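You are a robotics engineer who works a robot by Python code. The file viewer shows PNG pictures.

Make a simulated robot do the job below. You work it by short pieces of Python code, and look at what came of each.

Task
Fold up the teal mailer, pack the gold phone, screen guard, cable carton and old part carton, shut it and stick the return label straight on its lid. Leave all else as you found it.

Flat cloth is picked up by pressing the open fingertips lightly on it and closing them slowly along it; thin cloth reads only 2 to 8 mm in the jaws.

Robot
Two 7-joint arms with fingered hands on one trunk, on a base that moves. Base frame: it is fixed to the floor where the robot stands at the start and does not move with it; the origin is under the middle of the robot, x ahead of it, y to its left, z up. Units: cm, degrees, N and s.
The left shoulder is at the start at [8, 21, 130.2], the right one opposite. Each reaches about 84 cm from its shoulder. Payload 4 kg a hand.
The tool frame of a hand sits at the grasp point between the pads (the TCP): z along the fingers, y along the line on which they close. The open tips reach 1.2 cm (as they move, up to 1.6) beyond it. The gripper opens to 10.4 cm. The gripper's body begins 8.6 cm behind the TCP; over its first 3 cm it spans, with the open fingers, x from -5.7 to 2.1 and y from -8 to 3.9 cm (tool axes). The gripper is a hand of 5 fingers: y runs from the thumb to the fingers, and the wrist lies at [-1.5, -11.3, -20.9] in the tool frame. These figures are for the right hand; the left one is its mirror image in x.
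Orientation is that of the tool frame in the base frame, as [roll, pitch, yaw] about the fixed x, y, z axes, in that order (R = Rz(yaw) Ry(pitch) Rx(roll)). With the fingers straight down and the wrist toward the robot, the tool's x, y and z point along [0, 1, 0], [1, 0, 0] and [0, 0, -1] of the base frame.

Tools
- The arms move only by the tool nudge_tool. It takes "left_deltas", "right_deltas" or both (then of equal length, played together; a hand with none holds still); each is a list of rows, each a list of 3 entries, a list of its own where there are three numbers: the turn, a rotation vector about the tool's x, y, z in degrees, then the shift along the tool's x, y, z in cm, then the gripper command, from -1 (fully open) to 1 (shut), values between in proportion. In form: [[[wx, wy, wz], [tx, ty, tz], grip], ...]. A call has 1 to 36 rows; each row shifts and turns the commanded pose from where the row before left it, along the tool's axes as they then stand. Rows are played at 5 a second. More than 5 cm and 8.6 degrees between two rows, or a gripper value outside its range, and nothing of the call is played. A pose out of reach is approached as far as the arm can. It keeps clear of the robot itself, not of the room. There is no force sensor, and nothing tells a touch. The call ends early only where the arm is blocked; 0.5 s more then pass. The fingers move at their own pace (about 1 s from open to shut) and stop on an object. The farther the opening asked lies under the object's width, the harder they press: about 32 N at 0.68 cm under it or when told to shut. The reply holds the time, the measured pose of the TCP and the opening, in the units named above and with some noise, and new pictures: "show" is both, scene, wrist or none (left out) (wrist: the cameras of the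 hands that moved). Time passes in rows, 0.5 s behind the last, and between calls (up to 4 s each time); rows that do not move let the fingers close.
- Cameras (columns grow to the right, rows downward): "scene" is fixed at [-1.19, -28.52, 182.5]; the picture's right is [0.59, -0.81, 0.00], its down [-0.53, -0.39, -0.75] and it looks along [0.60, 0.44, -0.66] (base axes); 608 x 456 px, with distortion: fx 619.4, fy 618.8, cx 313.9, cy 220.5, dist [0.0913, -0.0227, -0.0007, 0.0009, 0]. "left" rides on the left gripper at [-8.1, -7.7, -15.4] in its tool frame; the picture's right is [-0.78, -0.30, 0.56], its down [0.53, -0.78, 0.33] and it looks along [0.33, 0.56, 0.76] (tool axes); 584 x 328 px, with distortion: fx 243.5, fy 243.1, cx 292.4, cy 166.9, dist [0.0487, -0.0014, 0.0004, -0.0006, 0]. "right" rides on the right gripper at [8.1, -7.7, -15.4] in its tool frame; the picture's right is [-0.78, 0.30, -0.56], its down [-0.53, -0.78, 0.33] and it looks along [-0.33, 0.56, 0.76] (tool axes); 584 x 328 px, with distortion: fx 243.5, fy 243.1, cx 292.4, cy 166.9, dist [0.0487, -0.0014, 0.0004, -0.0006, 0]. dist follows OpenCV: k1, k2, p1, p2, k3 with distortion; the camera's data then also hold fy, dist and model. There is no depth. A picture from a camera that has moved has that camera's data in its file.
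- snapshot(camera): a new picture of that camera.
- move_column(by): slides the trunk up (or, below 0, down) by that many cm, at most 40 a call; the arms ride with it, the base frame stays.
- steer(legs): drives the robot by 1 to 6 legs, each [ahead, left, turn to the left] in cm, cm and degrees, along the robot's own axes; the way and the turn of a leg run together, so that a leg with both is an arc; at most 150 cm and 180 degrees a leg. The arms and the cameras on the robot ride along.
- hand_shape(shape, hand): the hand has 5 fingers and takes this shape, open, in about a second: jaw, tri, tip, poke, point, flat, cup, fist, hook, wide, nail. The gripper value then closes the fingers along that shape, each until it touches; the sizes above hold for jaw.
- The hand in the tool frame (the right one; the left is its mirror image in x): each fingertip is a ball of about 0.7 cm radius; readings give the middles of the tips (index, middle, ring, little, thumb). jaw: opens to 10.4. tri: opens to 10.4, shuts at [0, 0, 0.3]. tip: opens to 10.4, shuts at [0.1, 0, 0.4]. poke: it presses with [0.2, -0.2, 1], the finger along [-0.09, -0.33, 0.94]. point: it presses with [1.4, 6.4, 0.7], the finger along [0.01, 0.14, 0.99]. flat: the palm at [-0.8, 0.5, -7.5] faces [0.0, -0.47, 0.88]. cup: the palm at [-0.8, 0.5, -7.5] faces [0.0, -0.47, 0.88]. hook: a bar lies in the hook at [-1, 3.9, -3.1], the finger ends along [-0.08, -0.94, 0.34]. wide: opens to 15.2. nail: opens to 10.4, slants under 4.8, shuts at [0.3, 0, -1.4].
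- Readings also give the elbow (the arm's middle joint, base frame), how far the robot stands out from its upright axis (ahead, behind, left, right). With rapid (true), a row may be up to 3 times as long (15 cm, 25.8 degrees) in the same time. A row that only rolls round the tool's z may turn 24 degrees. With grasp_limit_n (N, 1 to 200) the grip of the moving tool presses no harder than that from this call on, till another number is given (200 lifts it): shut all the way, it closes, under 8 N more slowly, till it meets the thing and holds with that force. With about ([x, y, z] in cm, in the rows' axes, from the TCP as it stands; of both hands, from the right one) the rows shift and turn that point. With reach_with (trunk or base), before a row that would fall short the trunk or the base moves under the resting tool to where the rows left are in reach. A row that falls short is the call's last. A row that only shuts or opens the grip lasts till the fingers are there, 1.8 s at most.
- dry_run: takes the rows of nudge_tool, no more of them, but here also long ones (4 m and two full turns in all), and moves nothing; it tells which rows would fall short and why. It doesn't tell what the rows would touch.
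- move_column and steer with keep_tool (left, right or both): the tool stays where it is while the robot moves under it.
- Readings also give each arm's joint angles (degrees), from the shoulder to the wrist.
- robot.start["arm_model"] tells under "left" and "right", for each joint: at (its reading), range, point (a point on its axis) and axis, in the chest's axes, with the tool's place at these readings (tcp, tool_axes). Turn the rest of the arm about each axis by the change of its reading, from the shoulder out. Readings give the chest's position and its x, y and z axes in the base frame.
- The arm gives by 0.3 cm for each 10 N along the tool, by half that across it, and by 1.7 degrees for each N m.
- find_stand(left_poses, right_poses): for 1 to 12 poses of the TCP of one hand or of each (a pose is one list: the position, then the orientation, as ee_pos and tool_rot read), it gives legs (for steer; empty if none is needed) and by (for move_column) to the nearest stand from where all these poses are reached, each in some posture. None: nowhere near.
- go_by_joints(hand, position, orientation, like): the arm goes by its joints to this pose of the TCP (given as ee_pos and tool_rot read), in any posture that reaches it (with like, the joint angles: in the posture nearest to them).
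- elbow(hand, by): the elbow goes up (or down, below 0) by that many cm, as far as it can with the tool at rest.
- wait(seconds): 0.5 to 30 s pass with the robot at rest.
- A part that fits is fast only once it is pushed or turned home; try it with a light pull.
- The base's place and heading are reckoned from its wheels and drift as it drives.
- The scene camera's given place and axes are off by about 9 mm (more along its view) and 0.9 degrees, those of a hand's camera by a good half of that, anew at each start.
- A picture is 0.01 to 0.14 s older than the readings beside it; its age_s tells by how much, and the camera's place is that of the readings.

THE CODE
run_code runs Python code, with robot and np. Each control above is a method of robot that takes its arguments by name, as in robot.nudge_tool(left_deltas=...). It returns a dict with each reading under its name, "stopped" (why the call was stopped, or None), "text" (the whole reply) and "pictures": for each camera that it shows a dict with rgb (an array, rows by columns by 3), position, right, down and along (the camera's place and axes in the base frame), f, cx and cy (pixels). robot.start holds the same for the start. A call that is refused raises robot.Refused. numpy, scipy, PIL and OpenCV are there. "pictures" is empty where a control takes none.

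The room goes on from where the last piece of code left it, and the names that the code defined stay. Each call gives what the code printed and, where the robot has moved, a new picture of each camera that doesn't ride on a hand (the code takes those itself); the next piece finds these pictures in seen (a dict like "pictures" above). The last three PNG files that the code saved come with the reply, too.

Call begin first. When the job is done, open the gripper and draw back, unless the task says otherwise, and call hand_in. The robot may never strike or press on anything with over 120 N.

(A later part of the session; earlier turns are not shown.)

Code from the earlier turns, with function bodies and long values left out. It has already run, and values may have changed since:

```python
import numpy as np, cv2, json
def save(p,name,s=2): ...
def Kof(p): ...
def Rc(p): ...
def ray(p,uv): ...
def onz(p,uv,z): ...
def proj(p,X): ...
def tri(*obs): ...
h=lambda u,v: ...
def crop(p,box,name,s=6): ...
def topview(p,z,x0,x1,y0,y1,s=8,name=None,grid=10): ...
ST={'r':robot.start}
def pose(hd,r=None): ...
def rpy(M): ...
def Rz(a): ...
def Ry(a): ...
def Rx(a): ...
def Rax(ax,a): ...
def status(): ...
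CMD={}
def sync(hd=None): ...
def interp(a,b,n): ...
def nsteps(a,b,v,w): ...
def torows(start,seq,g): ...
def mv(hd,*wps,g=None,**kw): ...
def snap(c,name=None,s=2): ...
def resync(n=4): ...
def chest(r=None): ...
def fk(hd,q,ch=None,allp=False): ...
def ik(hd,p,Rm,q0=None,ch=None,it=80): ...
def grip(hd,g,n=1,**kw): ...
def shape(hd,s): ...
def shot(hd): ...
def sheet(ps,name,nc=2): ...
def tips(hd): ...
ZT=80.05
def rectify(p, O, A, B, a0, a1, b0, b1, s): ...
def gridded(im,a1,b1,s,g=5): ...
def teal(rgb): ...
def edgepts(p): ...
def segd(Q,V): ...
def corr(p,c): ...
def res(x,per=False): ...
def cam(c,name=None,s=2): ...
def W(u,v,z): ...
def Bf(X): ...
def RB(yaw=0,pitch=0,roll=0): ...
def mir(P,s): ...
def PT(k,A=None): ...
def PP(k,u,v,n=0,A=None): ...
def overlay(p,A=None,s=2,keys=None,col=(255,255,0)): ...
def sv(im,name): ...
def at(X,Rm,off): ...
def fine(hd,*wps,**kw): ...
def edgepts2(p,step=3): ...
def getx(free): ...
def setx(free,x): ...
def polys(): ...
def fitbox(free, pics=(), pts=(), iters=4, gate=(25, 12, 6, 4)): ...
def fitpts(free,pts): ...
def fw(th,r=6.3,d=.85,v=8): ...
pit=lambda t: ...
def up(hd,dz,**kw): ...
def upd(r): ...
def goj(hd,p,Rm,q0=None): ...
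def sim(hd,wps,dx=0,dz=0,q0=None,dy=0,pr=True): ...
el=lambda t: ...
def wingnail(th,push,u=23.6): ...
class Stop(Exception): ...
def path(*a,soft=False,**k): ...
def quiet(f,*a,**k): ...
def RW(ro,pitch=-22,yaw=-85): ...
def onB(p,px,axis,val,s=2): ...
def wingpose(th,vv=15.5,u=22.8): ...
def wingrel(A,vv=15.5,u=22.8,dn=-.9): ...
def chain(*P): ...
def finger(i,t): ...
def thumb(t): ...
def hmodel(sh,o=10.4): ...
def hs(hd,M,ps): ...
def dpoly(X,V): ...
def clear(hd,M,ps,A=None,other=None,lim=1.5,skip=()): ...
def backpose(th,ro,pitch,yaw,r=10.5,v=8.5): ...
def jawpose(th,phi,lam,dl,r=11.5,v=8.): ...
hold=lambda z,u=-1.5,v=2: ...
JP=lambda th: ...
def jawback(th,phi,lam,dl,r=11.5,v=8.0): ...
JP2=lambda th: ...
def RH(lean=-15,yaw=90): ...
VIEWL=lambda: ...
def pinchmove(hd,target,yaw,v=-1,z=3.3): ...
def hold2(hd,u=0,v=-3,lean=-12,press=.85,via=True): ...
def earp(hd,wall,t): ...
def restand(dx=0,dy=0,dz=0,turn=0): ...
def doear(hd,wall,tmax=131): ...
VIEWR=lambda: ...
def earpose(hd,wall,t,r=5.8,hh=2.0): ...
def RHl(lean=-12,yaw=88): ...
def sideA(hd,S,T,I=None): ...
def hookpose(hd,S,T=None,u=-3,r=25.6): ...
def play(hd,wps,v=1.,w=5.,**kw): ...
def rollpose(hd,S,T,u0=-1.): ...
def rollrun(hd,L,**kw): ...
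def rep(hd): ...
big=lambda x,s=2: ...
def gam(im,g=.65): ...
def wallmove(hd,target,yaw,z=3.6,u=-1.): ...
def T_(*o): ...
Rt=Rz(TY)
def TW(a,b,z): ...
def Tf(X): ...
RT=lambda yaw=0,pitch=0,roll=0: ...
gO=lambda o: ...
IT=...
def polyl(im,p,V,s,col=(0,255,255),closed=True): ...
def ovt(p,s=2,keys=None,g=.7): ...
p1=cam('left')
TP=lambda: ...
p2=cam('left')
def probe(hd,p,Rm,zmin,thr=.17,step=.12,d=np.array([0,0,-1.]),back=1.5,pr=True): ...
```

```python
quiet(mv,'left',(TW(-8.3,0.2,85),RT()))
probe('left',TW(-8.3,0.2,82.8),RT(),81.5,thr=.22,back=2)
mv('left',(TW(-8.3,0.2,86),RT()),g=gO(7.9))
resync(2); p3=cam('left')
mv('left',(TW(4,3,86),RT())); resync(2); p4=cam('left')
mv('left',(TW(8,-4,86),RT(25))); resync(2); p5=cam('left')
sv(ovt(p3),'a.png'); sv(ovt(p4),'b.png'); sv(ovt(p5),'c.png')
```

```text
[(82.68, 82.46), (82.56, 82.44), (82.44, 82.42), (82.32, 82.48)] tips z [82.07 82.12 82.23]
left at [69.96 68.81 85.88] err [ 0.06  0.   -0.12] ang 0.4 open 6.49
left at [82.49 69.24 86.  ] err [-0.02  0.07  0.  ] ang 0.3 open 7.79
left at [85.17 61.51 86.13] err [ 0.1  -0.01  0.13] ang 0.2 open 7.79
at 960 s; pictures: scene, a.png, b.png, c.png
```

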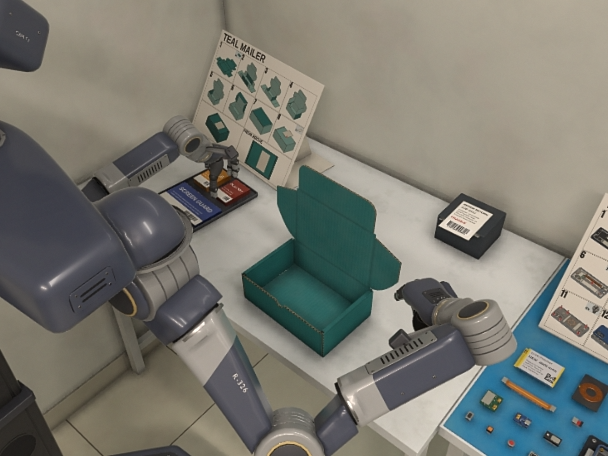

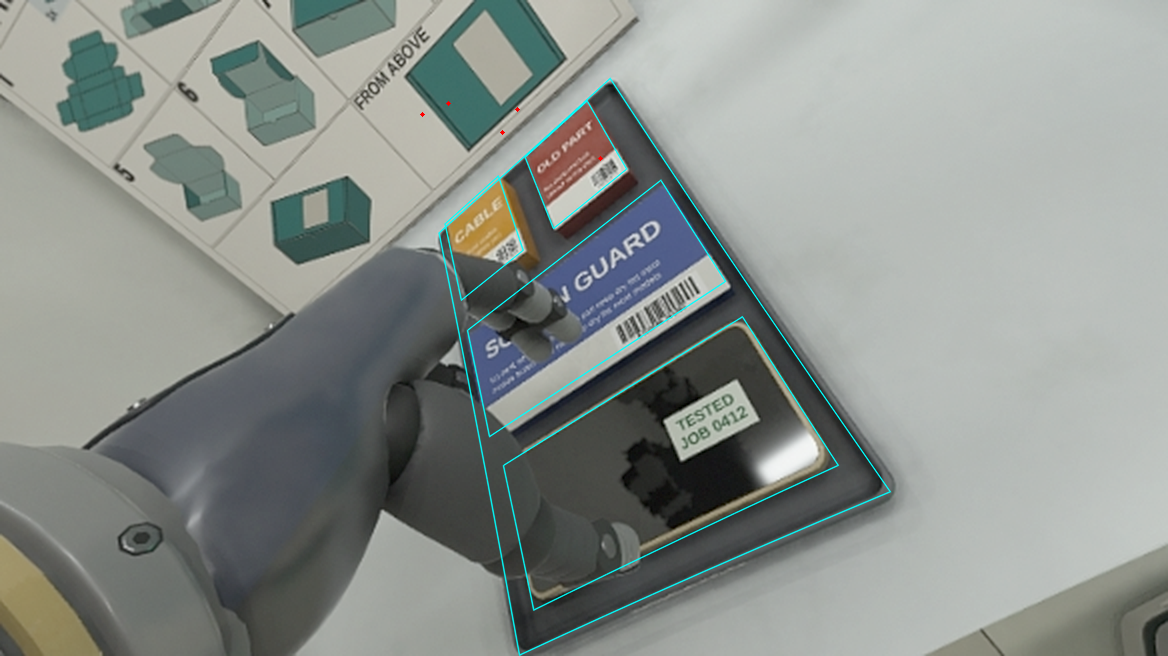

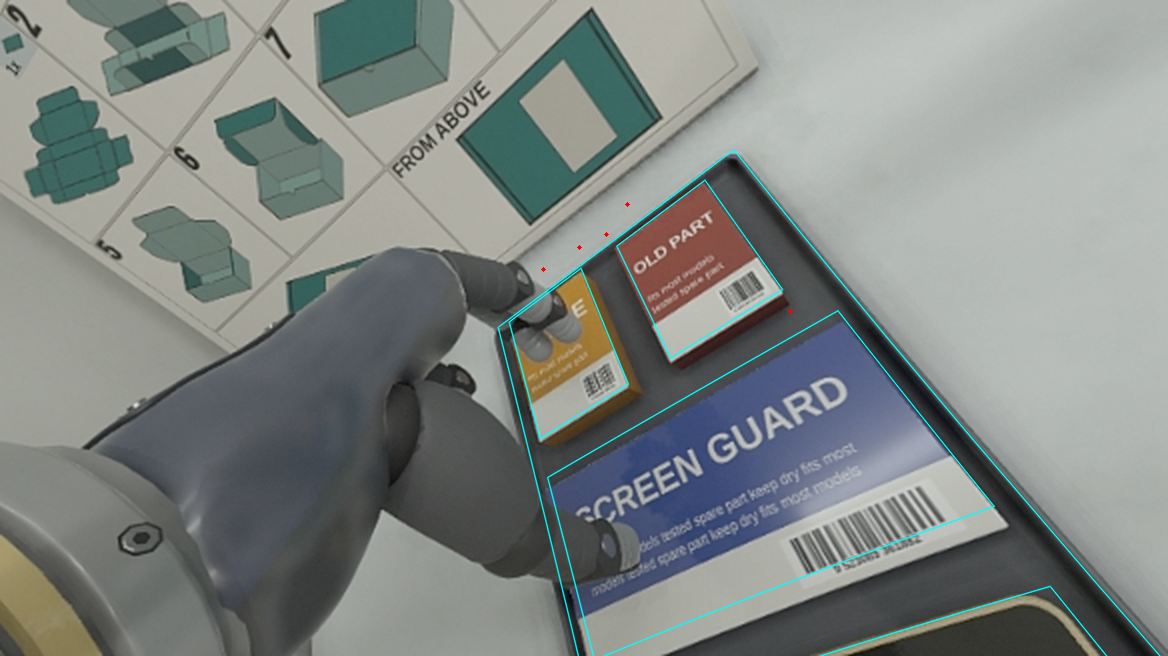

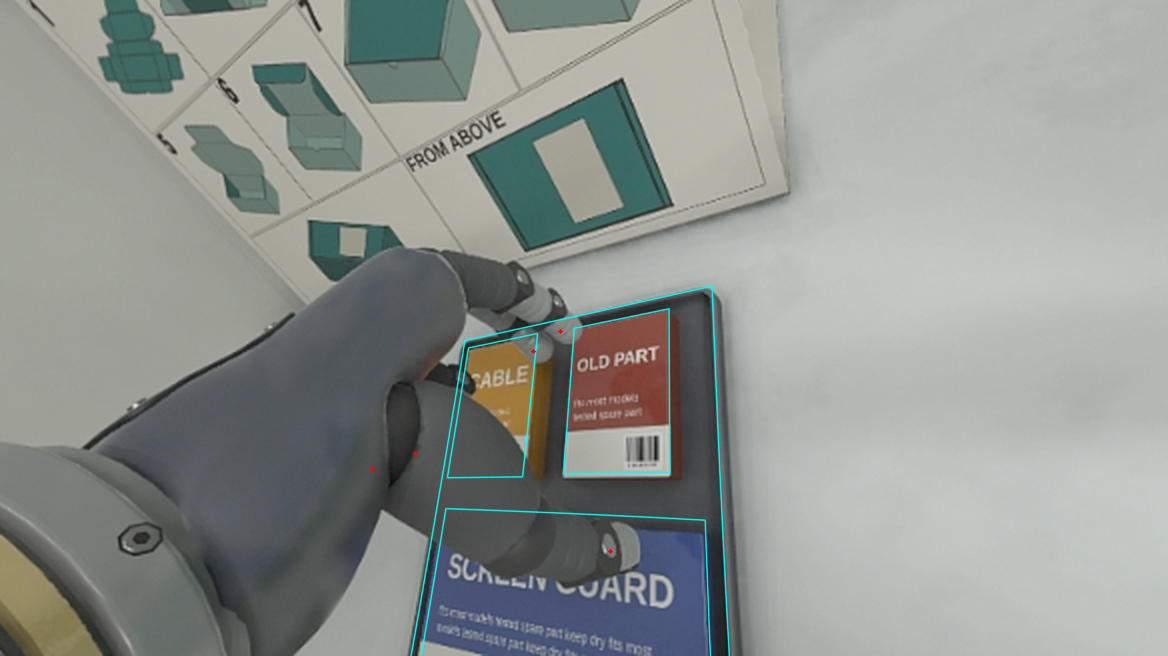

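```python
def rt(p,z,a0=-17,a1=17,b0=-10,b1=10,s=28): return gridded(gam(rectify(p,TW(0,0,z),Rt[:,0],Rt[:,1],a0,a1,b0,b1,s)),a1,b1,s,1)
sv(np.hstack([rt(p,81.33) for p in (p3,p4,p5)]),'a.png')
print([np.round(Tf(p['position']),2) for p in (p1,p2,p3,p4,p5)])
```

```text
[array([-16.55,  -8.81,  99.13]), array([-16.2 ,  -8.83,  97.89]), array([-16.32,  -8.75, 101.57]), array([ -4.  ,  -5.85, 101.73]), array([  4.36, -15.68, 101.68])]
at 960 s; pictures: a.png
```

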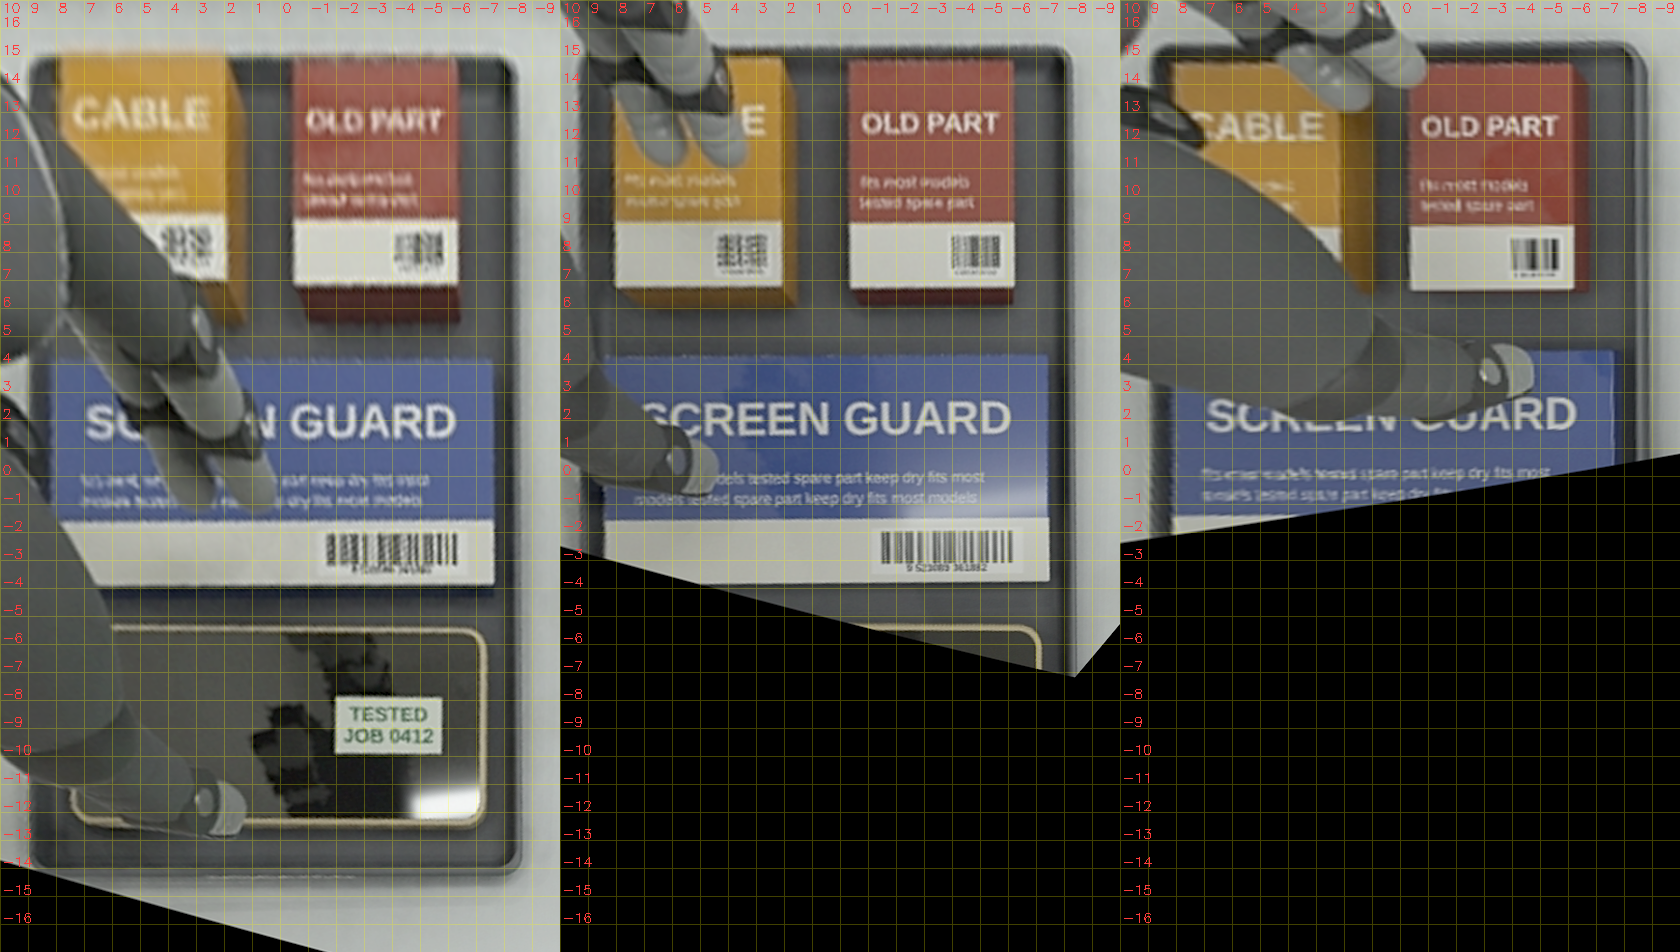

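```python
def ttool(hd='left',n=3):
    T=[]
    for i in range(n): T.append(np.array(upd(robot.wait(seconds=.5))[hd+'_fingertips']))
    T=np.mean(T,0); return T
def tipsw(hd='left',n=3):
    T=[]
    for i in range(n): upd(robot.wait(seconds=.5)); T.append(tips(hd))
    return np.mean(T,0)
TPa=lambda n=3:print('tips',np.round(Tf(tipsw('left',n))[[0,1,4]],2).tolist(),ST['r']['left_opening'],'err',np.round((pose('left')[0]-CMD['left'][0])@Rt,2))
mv('left',(TW(-8.5,0.2,86),RT(0,7)))
T=ttool(); print(np.round(T,2)); FO=T[:2].mean(0); TO=T[4]
fine('left',at(TW(-4.5,.15,82.6),RT(0,7),FO),v=1); TPa()
mv('left',at(TW(-4.5,.15,81.75),RT(0,7),FO),v=.3); TPa()
```

```text
left at [69.81 68.67 86.18] err [ 0.11 -0.18  0.18] ang 0.3 open 7.79
[[-0.88  4.58  0.38]
 [ 0.76  4.55  0.37]
 [ 2.45 -0.7  -5.48]
 [ 3.61 -0.77 -6.19]
 [ 0.02 -4.7   0.27]]
left at [69.32 69.05 83.5 ] err [ 0.09  0.1  -0.03] ang 0.3 open 7.79
tips [[-4.42, -0.57, 82.55], [-4.44, 1.07, 82.56], [-13.61, 0.34, 83.84]] 7.79 err [ 0.07  0.11 -0.02]
left at [69.34 69.1  82.65] err [ 0.11  0.15 -0.03] ang 0.2 open 7.75
tips [[-4.42, -0.52, 81.69], [-4.38, 1.19, 81.64], [-13.65, 0.33, 82.91]] 7.85 err [ 0.08  0.17 -0.03]
at 973 s; pictures: scene
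```

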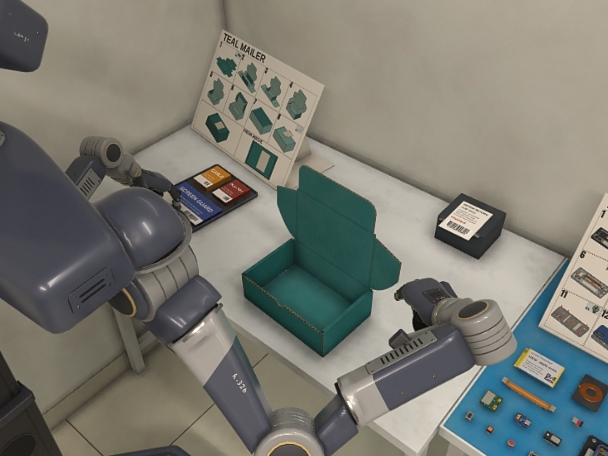

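```python
mv('left',at(TW(-4.25,.05,81.7),RT(0,7),FO),at(TW(-3.9,.05,81.6),RT(0,7),FO),v=.2); TPa()
mv('left',at(TW(-4.0,.05,81.65),RT(0,2.5),FO),v=.3,w=1.5); TPa()
p=cam('left'); sv(rt(p,81.33,-16,8,-10,10,40),'a.png')
```

```text
left at [69.86 68.81 82.39] err [ 0.06  0.07 -0.14] ang 0.2 open 7.83
tips [[-3.74, -0.8, 81.44], [-3.75, 1.06, 81.38], [-13.11, 0.14, 82.67]] 7.86 err [ 0.03  0.1  -0.11]
left at [69.56 68.89 82.05] err [-0.08  0.12 -0.17] ang 0.2 open 7.86
tips [[-3.95, -0.77, 81.47], [-4.11, 1.13, 81.48], [-13.4, 0.15, 81.9]] 7.86 err [-0.09  0.12 -0.17]
at 981 s; pictures: scene, a.png
```

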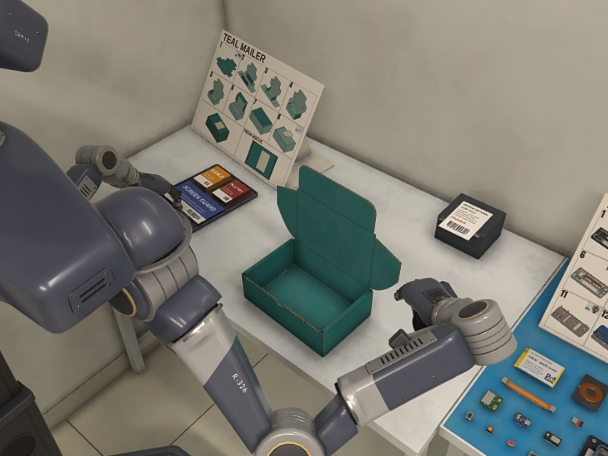

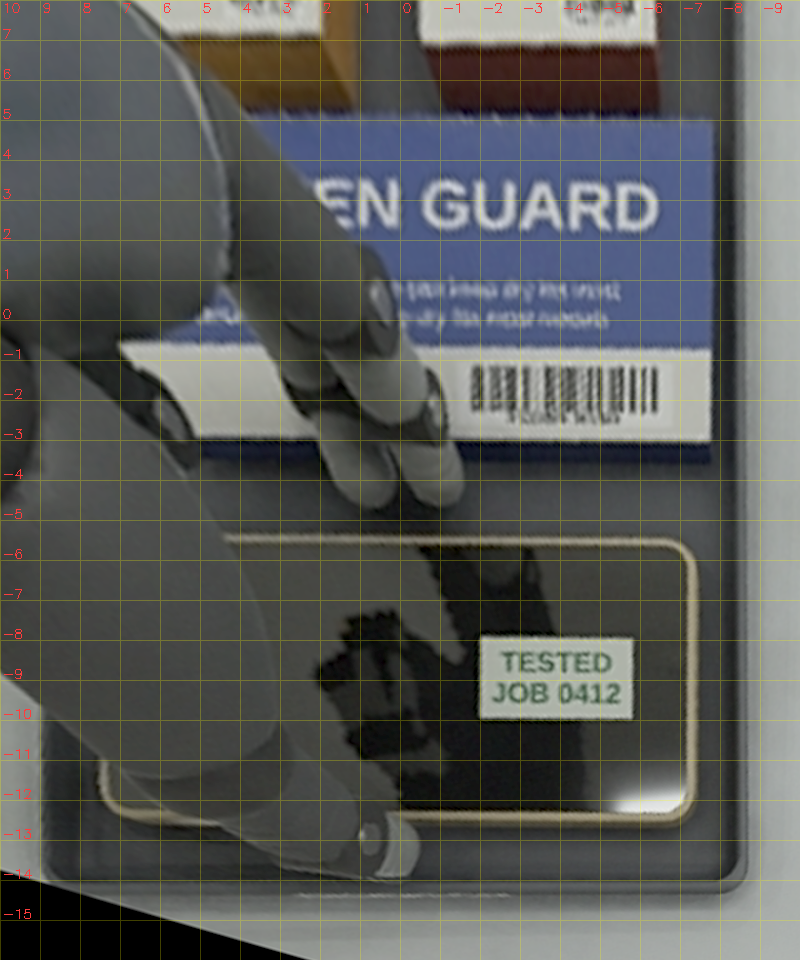

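```python
mv('left',at(TW(-13.17,.05,81.7),RT(0,0.5),TO),v=.2,w=1); TPa()
grip('left',gO(7.35),3); TPa()
mv('left',(CMD['left'][0]+[0,0,-.2],RT(0,0)),v=.2,w=1); TPa()
p=cam('left'); sv(rt(p,81.33,-16,8,-10,10,40),'a.png')
```

```text
left at [69.75 68.82 81.93] err [0.05 0.15 0.  ] ang 0.2 open 7.86
tips [[-3.74, -0.8, 81.46], [-3.9, 1.1, 81.47], [-13.2, 0.12, 81.61]] 7.86 err [ 0.02  0.16 -0.03]
tips [[-4.07, -0.62, 81.45], [-4.07, 1.1, 81.44], [-12.94, 0.21, 81.63]] 7.24 err [ 0.02  0.16 -0.04]
left at [69.63 68.91 81.55] err [-0.07  0.24 -0.18] ang 0.3 open 7.24
tips [[-4.2, -0.6, 81.15], [-4.2, 1.12, 81.13], [-13.07, 0.24, 81.27]] 7.24 err [-0.11  0.2  -0.17]
at 992 s; pictures: scene, a.png
```

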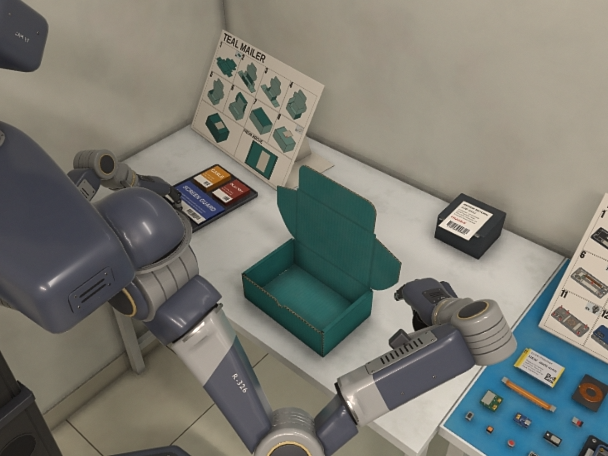

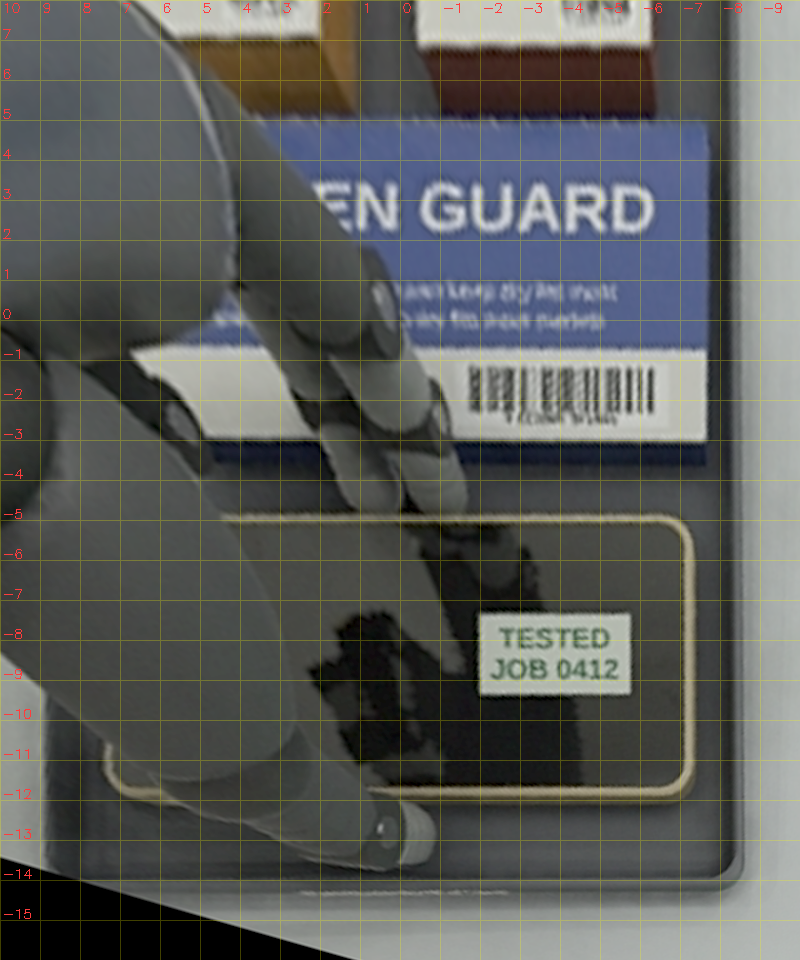

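```python
mv('left',(CMD['left'][0]+Rt@[.1,0,0],RT(0,-.8)),v=.2,w=1)
for i in range(5):
    quiet(up,'left',-.12); e=(pose('left')[0]-CMD['left'][0])[2]; print(np.round([CMD['left'][0][2],pose('left')[0][2]],2))
    if e>.02: break
TPa()
```

```text
left at [69.62 68.82 81.47] err [-0.18  0.17 -0.26] ang 0.2 open 7.24
[81.61 81.46]
[81.49 81.45]
[81.37 81.47]
tips [[-4.28, -0.65, 81.15], [-4.31, 1.03, 81.19], [-12.85, 0.2, 81.17]] 6.86 err [0.08 0.17 0.17]
at 998 s; pictures: scene
```

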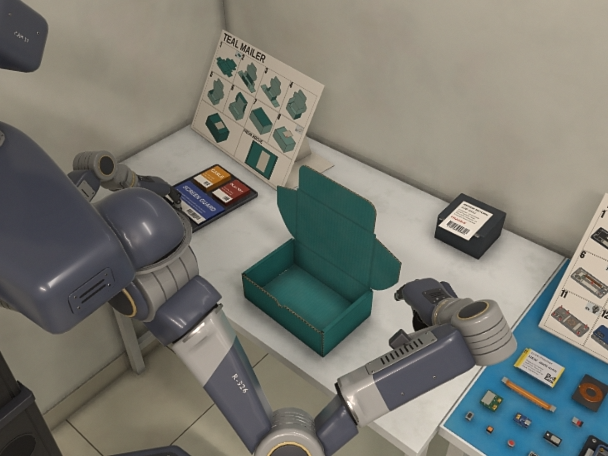

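```python
quiet(up,'left',.2)
grip('left',1,1,grasp_limit_n=22); TPa()
up('left',1,v=.3); up('left',2,v=.6); TPa()
p=cam('left','a.png'); s=cam('scene'); sv(big(s,3)[420:800,380:860],'b.png')
```

```text
tips [[-4.64, -0.65, 81.12], [-4.66, 1.11, 81.16], [-12.72, 0.12, 81.25]] 6.44 err [-0.02  0.17 -0.03]
left at [69.76 68.99 82.52] err [-0.04  0.34 -0.05] ang 0.1 open 6.44
left at [69.85 68.8  84.42] err [ 0.05  0.15 -0.15] ang 0.1 open 6.44
tips [[-4.6, -0.69, 83.96], [-4.54, 0.93, 84.03], [-12.68, 0.11, 84.07]] 6.44 err [ 0.01  0.15 -0.2 ]
at 1008 s; pictures: scene, a.png, b.png
```

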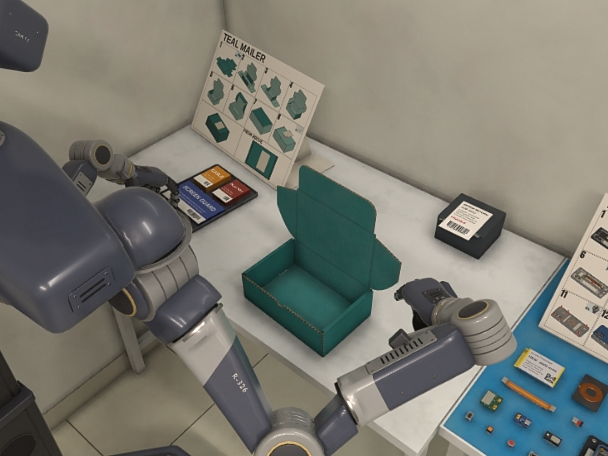

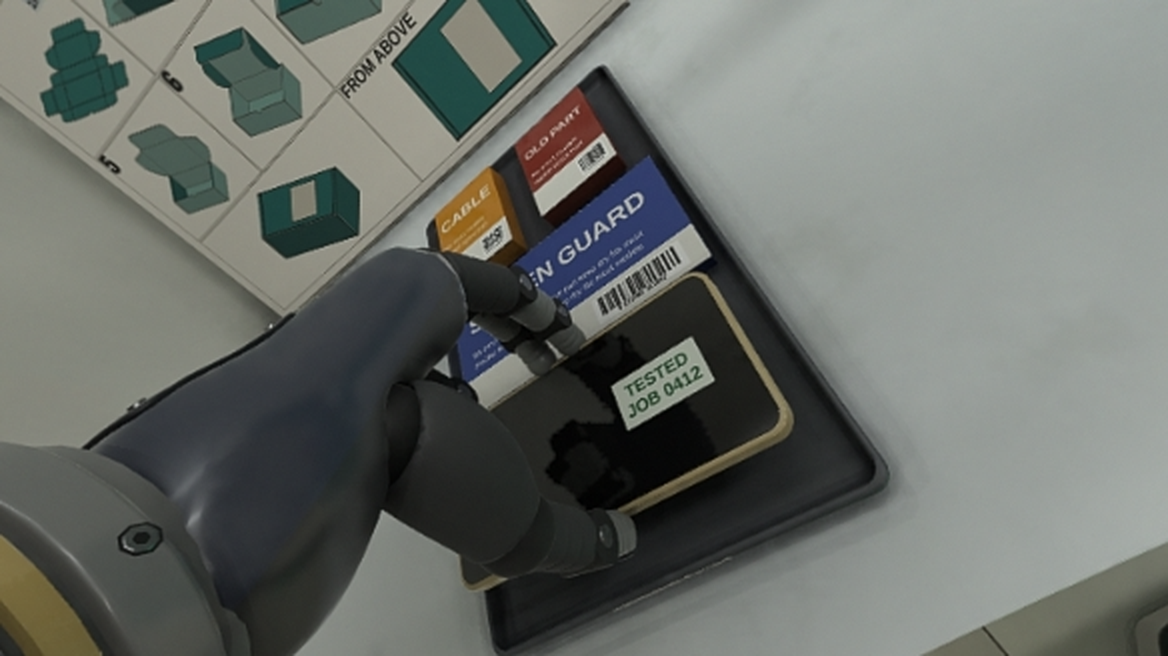

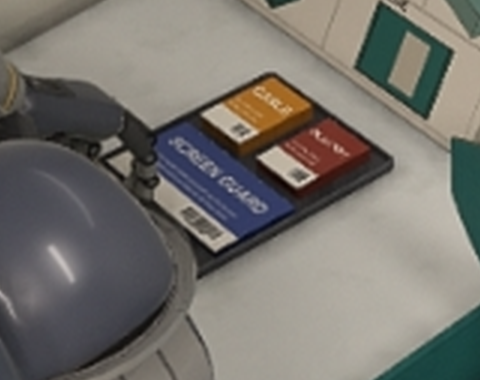

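```python
upd(robot.wait(seconds=3)); pb=cam('left')
d=np.abs(pb['rgb'].astype(int)-p['rgb'].astype(int)).sum(2)
sv(np.hstack([big(p,4)[500:1250,900:1650],big(pb,4)[500:1250,900:1650]]),'a.png')
print(ST['r']['left_opening'])
for o in (7.4,8.6):
  M=hmodel('jaw',o)
  for u in (0,.5,1):
    for pit in (0,3):
      print(o,u,pit,[clear('left',M,(W(u,0,z),RB(0,pit)),lim=2,skip=('table','base','FeL','FeR','BeL','BeR')) for z in (11,1.4)])
```

```text
6.31
7.4 0 0 [{'lid': (1.5, (1, 6, -4))}, {'F': (1.1, (0, -5, -2)), 'B': (1.1, (1, 6, -4)), 'lid': (2.0, (1, 5, -5))}]
7.4 0 3 [{'lid': (1.2, (1, 6, -4))}, {'F': (1.3, (0, -5, -2)), 'B': (0.8, (1, 6, -4)), 'lid': (1.9, (1, 5, -5))}]
7.4 0.5 0 [{'lid': (1.0, (1, 6, -4))}, {'F': (1.6, (0, -5, -2)), 'B': (0.6, (1, 6, -4)), 'lid': (1.6, (1, 5, -5))}]
7.4 0.5 3 [{'lid': (0.7, (1, 6, -4))}, {'F': (1.8, (0, -5, -2)), 'B': (0.3, (1, 6, -4)), 'lid': (1.4, (1, 5, -6))}]
7.4 1 0 [{'lid': (0.5, (1, 6, -4))}, {'B': (0.1, (1, 6, -4)), 'lid': (1.1, (1, 5, -5))}]
7.4 1 3 [{'lid': (0.2, (1, 6, -4))}, {'B': (-0.2, (1, 6, -4)), 'lid': (1.0, (1, 5, -6))}]
8.6 0 0 [{'lid': (1.2, (1, 6, -4))}, {'F': (0.8, (0, -6, -2)), 'B': (0.8, (1, 6, -4)), 'lid': (1.8, (1, 5, -5))}]
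8.6 0 3 [{'lid': (1.0, (1, 6, -4))}, {'F': (0.9, (0, -6, -2)), 'B': (0.6, (1, 6, -4)), 'lid': (1.7, (1, 5, -5))}]
8.6 0.5 0 [{'lid': (0.7, (1, 6, -4))}, {'F': (1.3, (0, -6, -2)), 'B': (0.3, (1, 6, -4)), 'lid': (1.4, (1, 5, -5))}]
8.6 0.5 3 [{'lid': (0.5, (1, 6, -4))}, {'F': (1.4, (0, -6, -2)), 'B': (0.1, (1, 6, -4)), 'lid': (1.3, (1, 5, -5))}]
8.6 1 0 [{'lid': (0.2, (1, 6, -4))}, {'F': (1.8, (0, -6, -2)), 'B': (-0.2, (1, 6, -4)), 'lid': (0.9, (1, 5, -5))}]
8.6 1 3 [{'lid': (0.0, (1, 6, -4))}, {'F': (1.9, (0, -6, -2)), 'B': (-0.4, (1, 6, -4)), 'lid': (0.8, (1, 5, -6))}]
at 1014 s; pictures: scene, a.png
```

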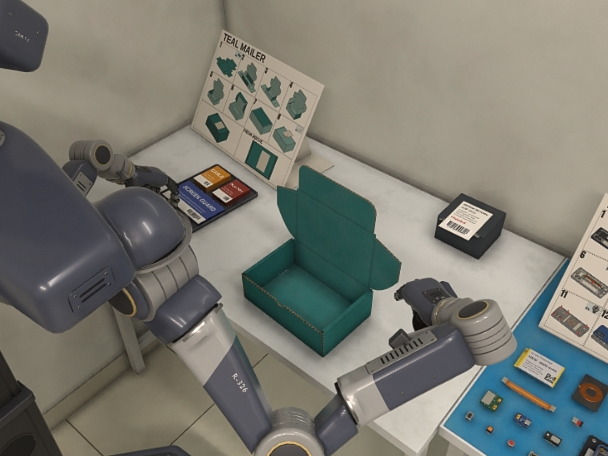

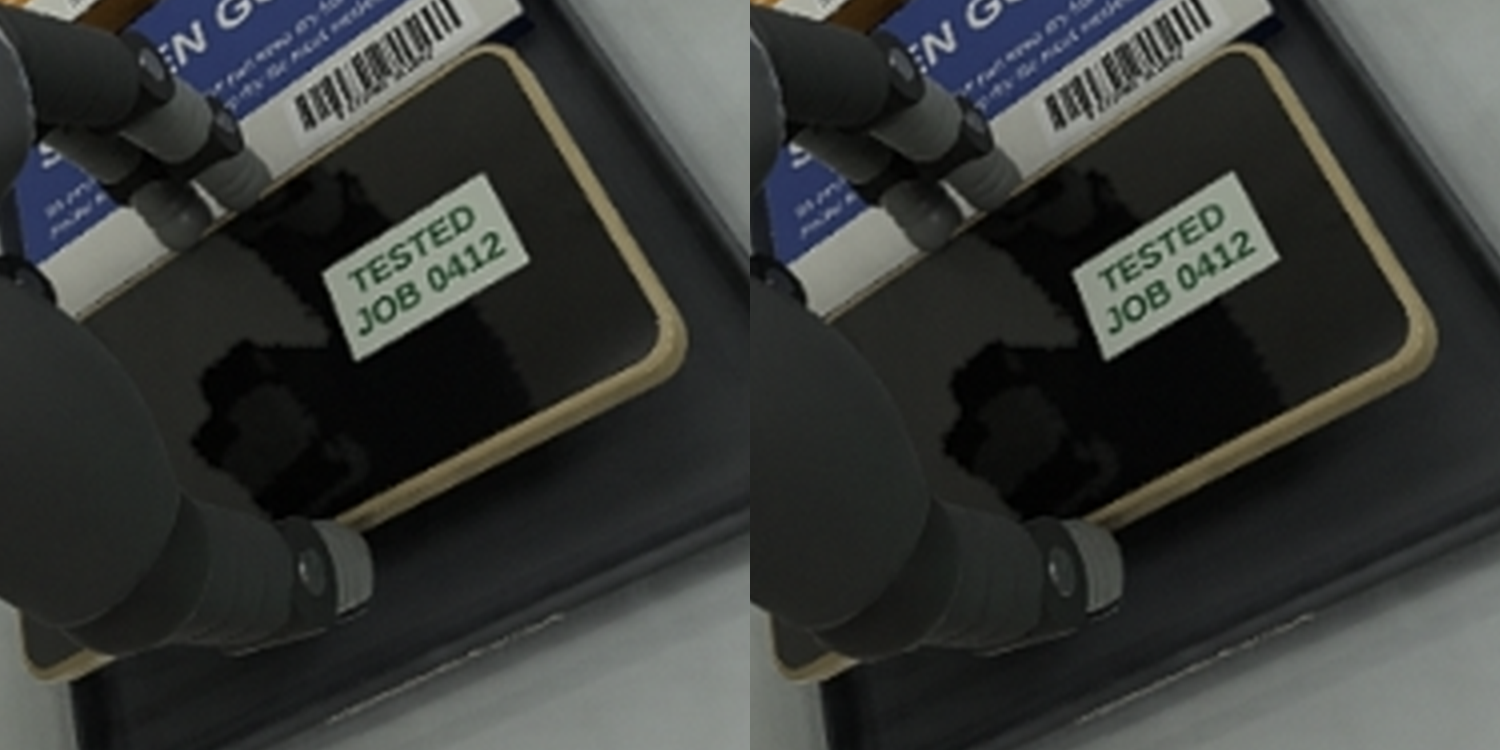

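```python
sv(rt(pb,84.25,-16,0,-10,10,45),'a.png')
save(pb,'b.png',2)
```

```text
at 1014 s; pictures: a.png, b.png
```

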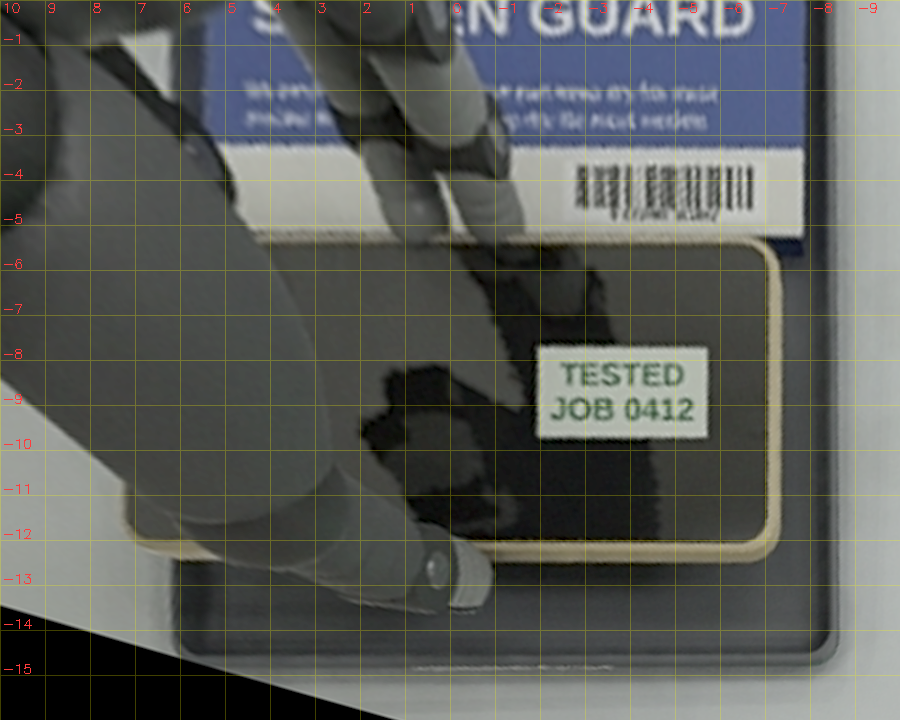

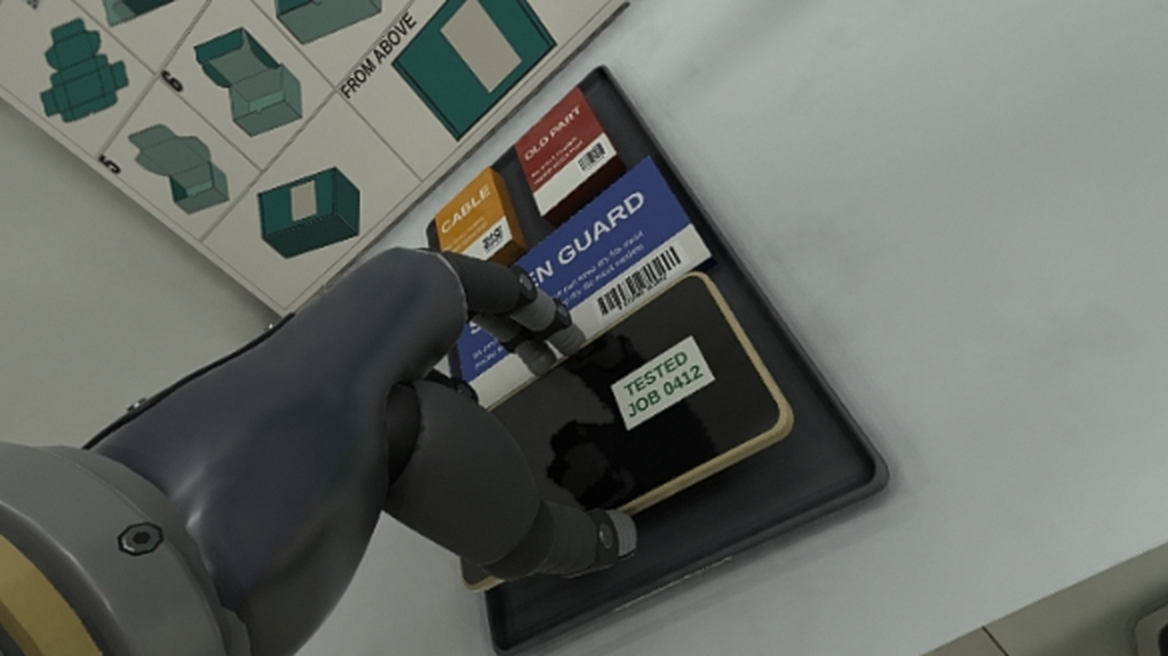

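```python
way=[(W(-2,24,4.8),RB(0,-.8)),(W(-1.5,22,10.6),RB(0,-.8)),(W(-.6,0,10.6),RB(0,-.8))]
print(mv('left',*way,(W(0,0,1.4),RB()),dry=True))
mv('left',way[0],v=1.5); mv('left',way[1],v=1.2); print(ST['r']['left_opening'])
mv('left',way[2],v=1.5); resync(2); status()
pl=cam('left'); pr=cam('right')
fitbox(['x','y','yaw','WL','WR','lid'],[pl,pr])
sv(overlay(pl),'a.png'); sv(overlay(pr),'b.png')
```

```text
every row is in reach
left fingertips at the last pose, as now bent (base frame): [[72.2, 22.1, 80.9], [72.4, 23.8, 80.9], [68.5, 26.0, 87.9], [68.4, 27.2, 88.3], [64.3, 24.0, 81.0]]
left at [69.71 47.42 84.79] err [ 0.11  0.01 -0.06] ang 0.1 open 6.31
left at [69.86 45.41 90.48] err [ 0.02  0.05 -0.17] ang 0.2 open 6.31
6.31
left at [68.04 23.47 90.57] err [ 0.11  0.05 -0.08] ang 0.2 open 6.3
left [68.05, 23.48, 90.56] [179.4, 0.0, 82.7] tri open 6.3 q [-30.8, 43.9, -42.1, 71.0, -4.9, -86.5, 60.8] elb [48.47, 54.23, 102.36]
right [62.09, -3.0, 99.83] [165.1, 0.2, 142.5] tip open 9.49 q [89.5, 53.2, -52.7, 76.8, 95.2, -99.4, -72.7] elb [29.17, -2.21, 105.89]
base [22.32, 42.31, -0.0] chest [22.89, 41.8, 124.89] t 1025.8
{'x': 68.59, 'y': 23.51, 'yaw': -7.67, 'WL': -2.67, 'WR': 5.4, 'lid': 2.78} n [150, 136] med 0.34 pts []
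at 1026 s; pictures: scene, a.png, b.png
```

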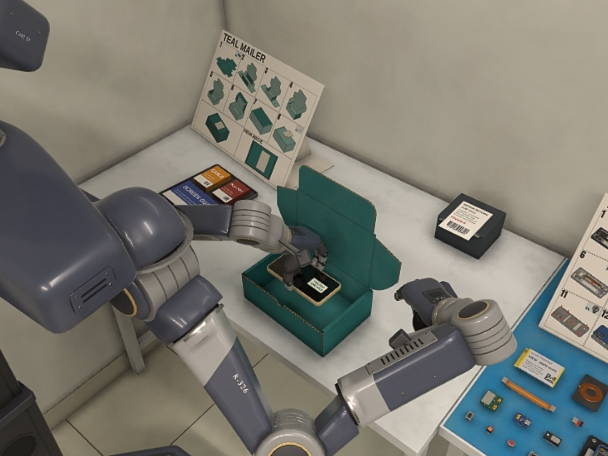

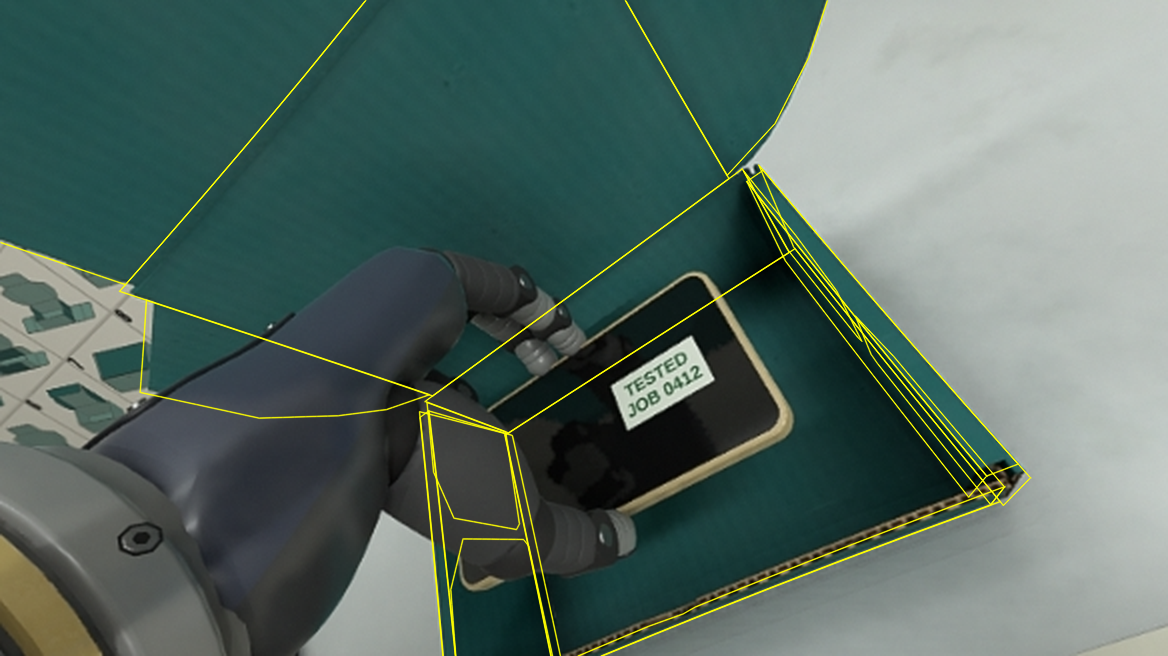

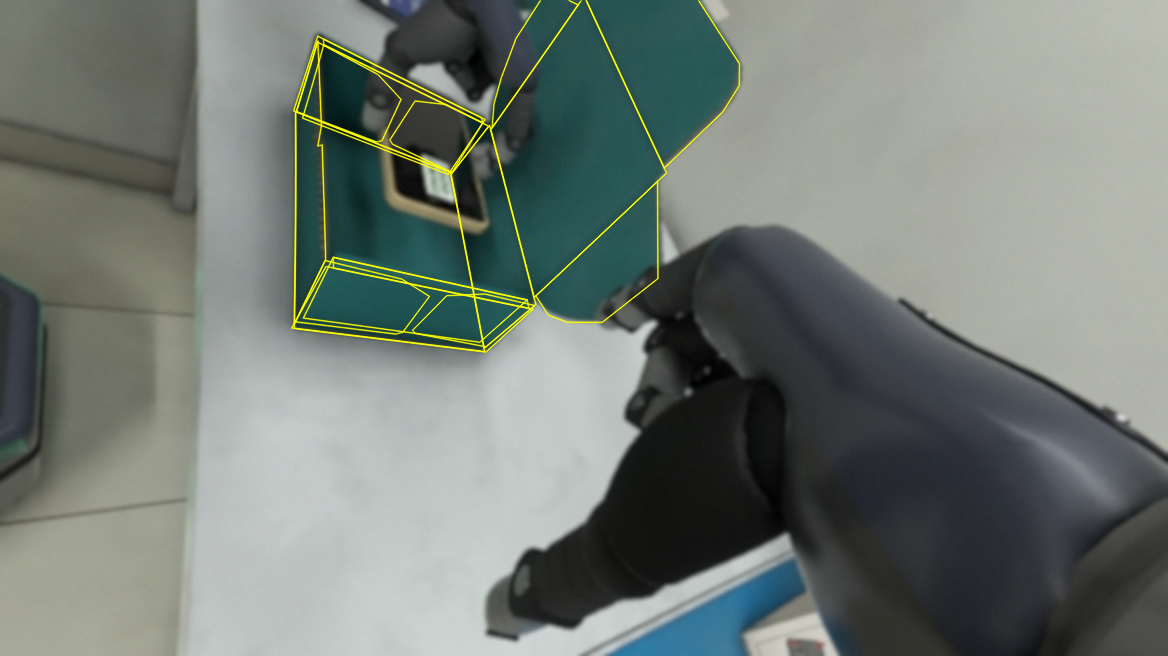

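```python
fine('left',(W(0.1,0,6),RB(0,-.8)),(W(0.2,0,2.2),RB(0,-.8)),v=1)
def lower(hd,zmin,step=.15,thr=.16):
    off=np.mean([(upd(robot.wait(seconds=.5)),pose(hd)[0])[1] for i in range(3)],0)-CMD[hd][0]; log=[]
    while CMD[hd][0][2]>zmin:
        quiet(up,hd,-step); e=(pose(hd)[0]-off-CMD[hd][0])[2]; log.append((round(float(CMD[hd][0][2]-ZT),2),round(float(pose(hd)[0][2]-ZT),2),float(ST['r'][hd+'_opening'])))
        if e>thr: break
    print(log)
lower('left',ZT+1.15)
pl=cam('left','a.png'); pr=cam('right','b.png')
```

```text
left at [68.89 23.49 82.31] err [0.1  0.01 0.06] ang 0.4 open 6.31
[(2.05, 2.08, 6.31), (1.9, 1.94, 6.31), (1.75, 1.7, 6.31), (1.6, 1.64, 6.31), (1.45, 1.48, 6.31), (1.3, 1.43, 6.31), (1.15, 1.43, 6.31)]
at 1039 s; pictures: scene, a.png, b.png
```

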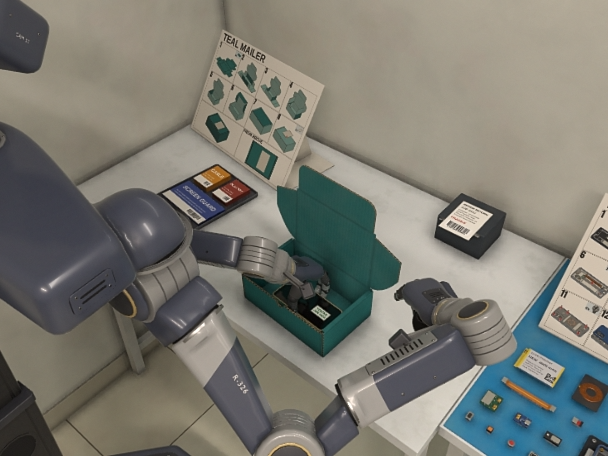

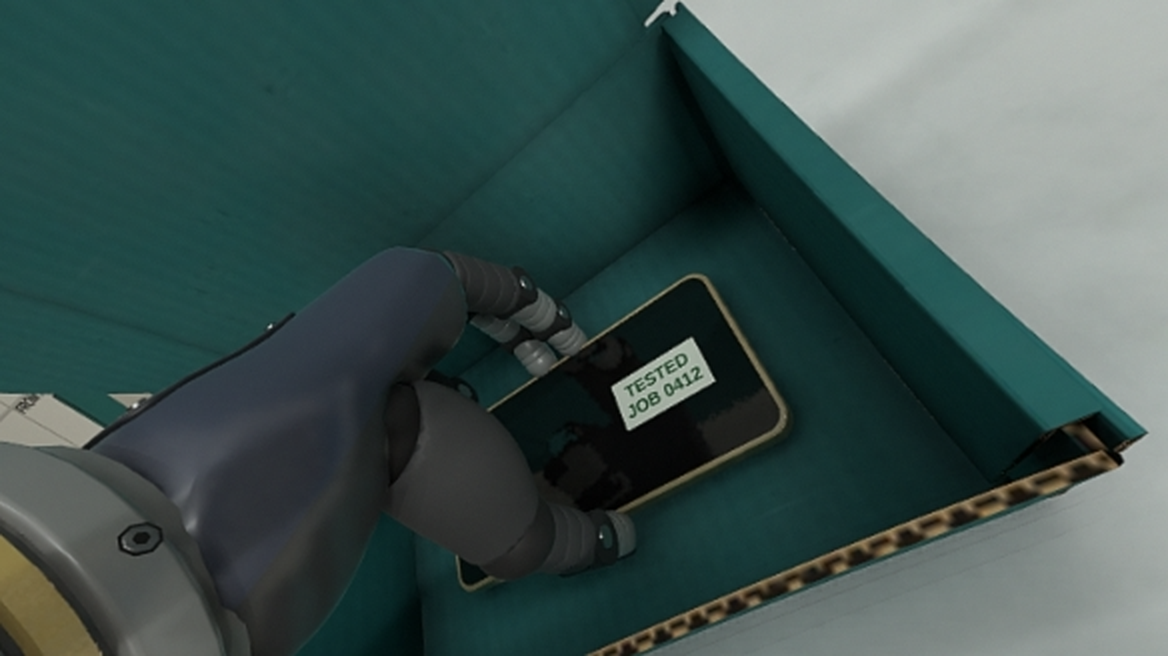

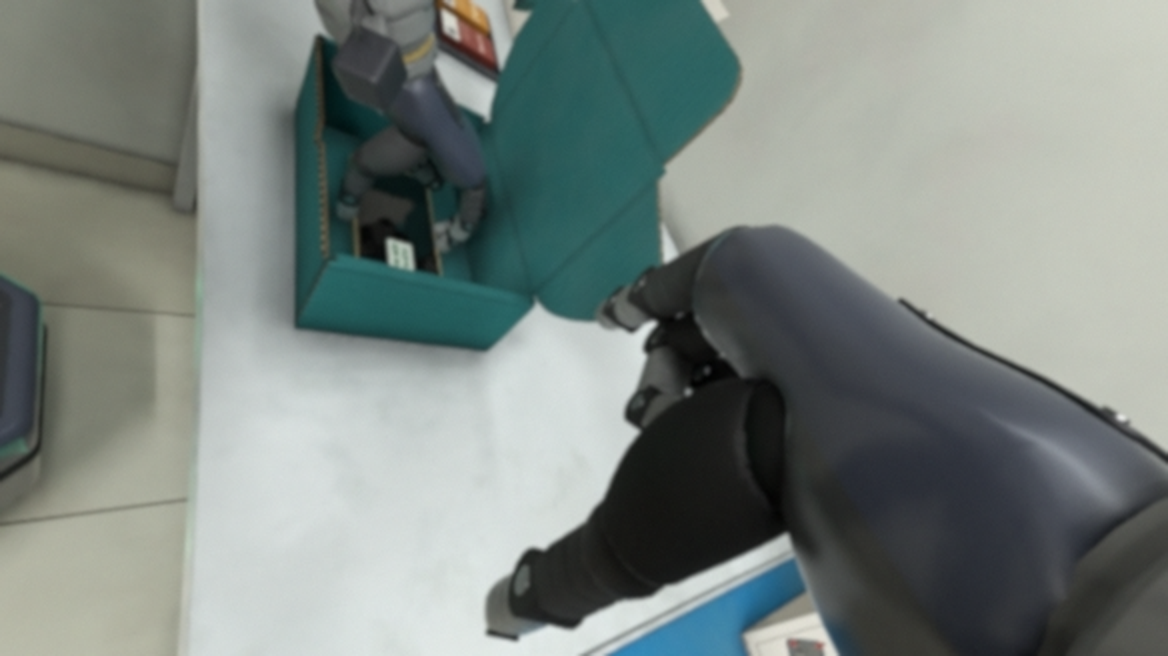

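```python
quiet(up,'left',.28)
grip('left',gO(7.9),4); print(ST['r']['left_opening'])
mv('left',(W(0.1,0,4),RB()),v=.6); mv('left',(W(-.4,0,11),RB()),v=1.5)
pl=cam('left','a.png')
mv('left',(W(-1.5,22,11),RB()),(TW(1,.4,88),RT(0,-.8)),v=3,g=gO(8.6))
fine('left',(TW(.8,.4,83.8),RT(0,-.8)),v=1.5); TPa()
p=cam('left'); sv(rt(p,81.2,-8,16,-10,10,40),'b.png')
```

```text
7.92
left at [68.8  23.35 84.34] err [ 0.11 -0.15  0.29] ang 0.3 open 7.92
left at [68.23 23.4  91.22] err [ 0.04 -0.16  0.17] ang 0.3 open 7.92
left at [79.32 67.05 88.03] err [ 0.26 -0.15  0.03] ang 0.2 open 8.79
left at [78.79 67.22 83.82] err [-0.07 -0.02  0.02] ang 0.3 open 8.79
tips [[5.75, -0.54, 83.51], [5.81, 1.28, 83.46], [-4.27, 0.4, 83.4]] 8.79 err [-0.04 -0.02  0.03]
at 1056 s; pictures: scene, a.png, b.png
```

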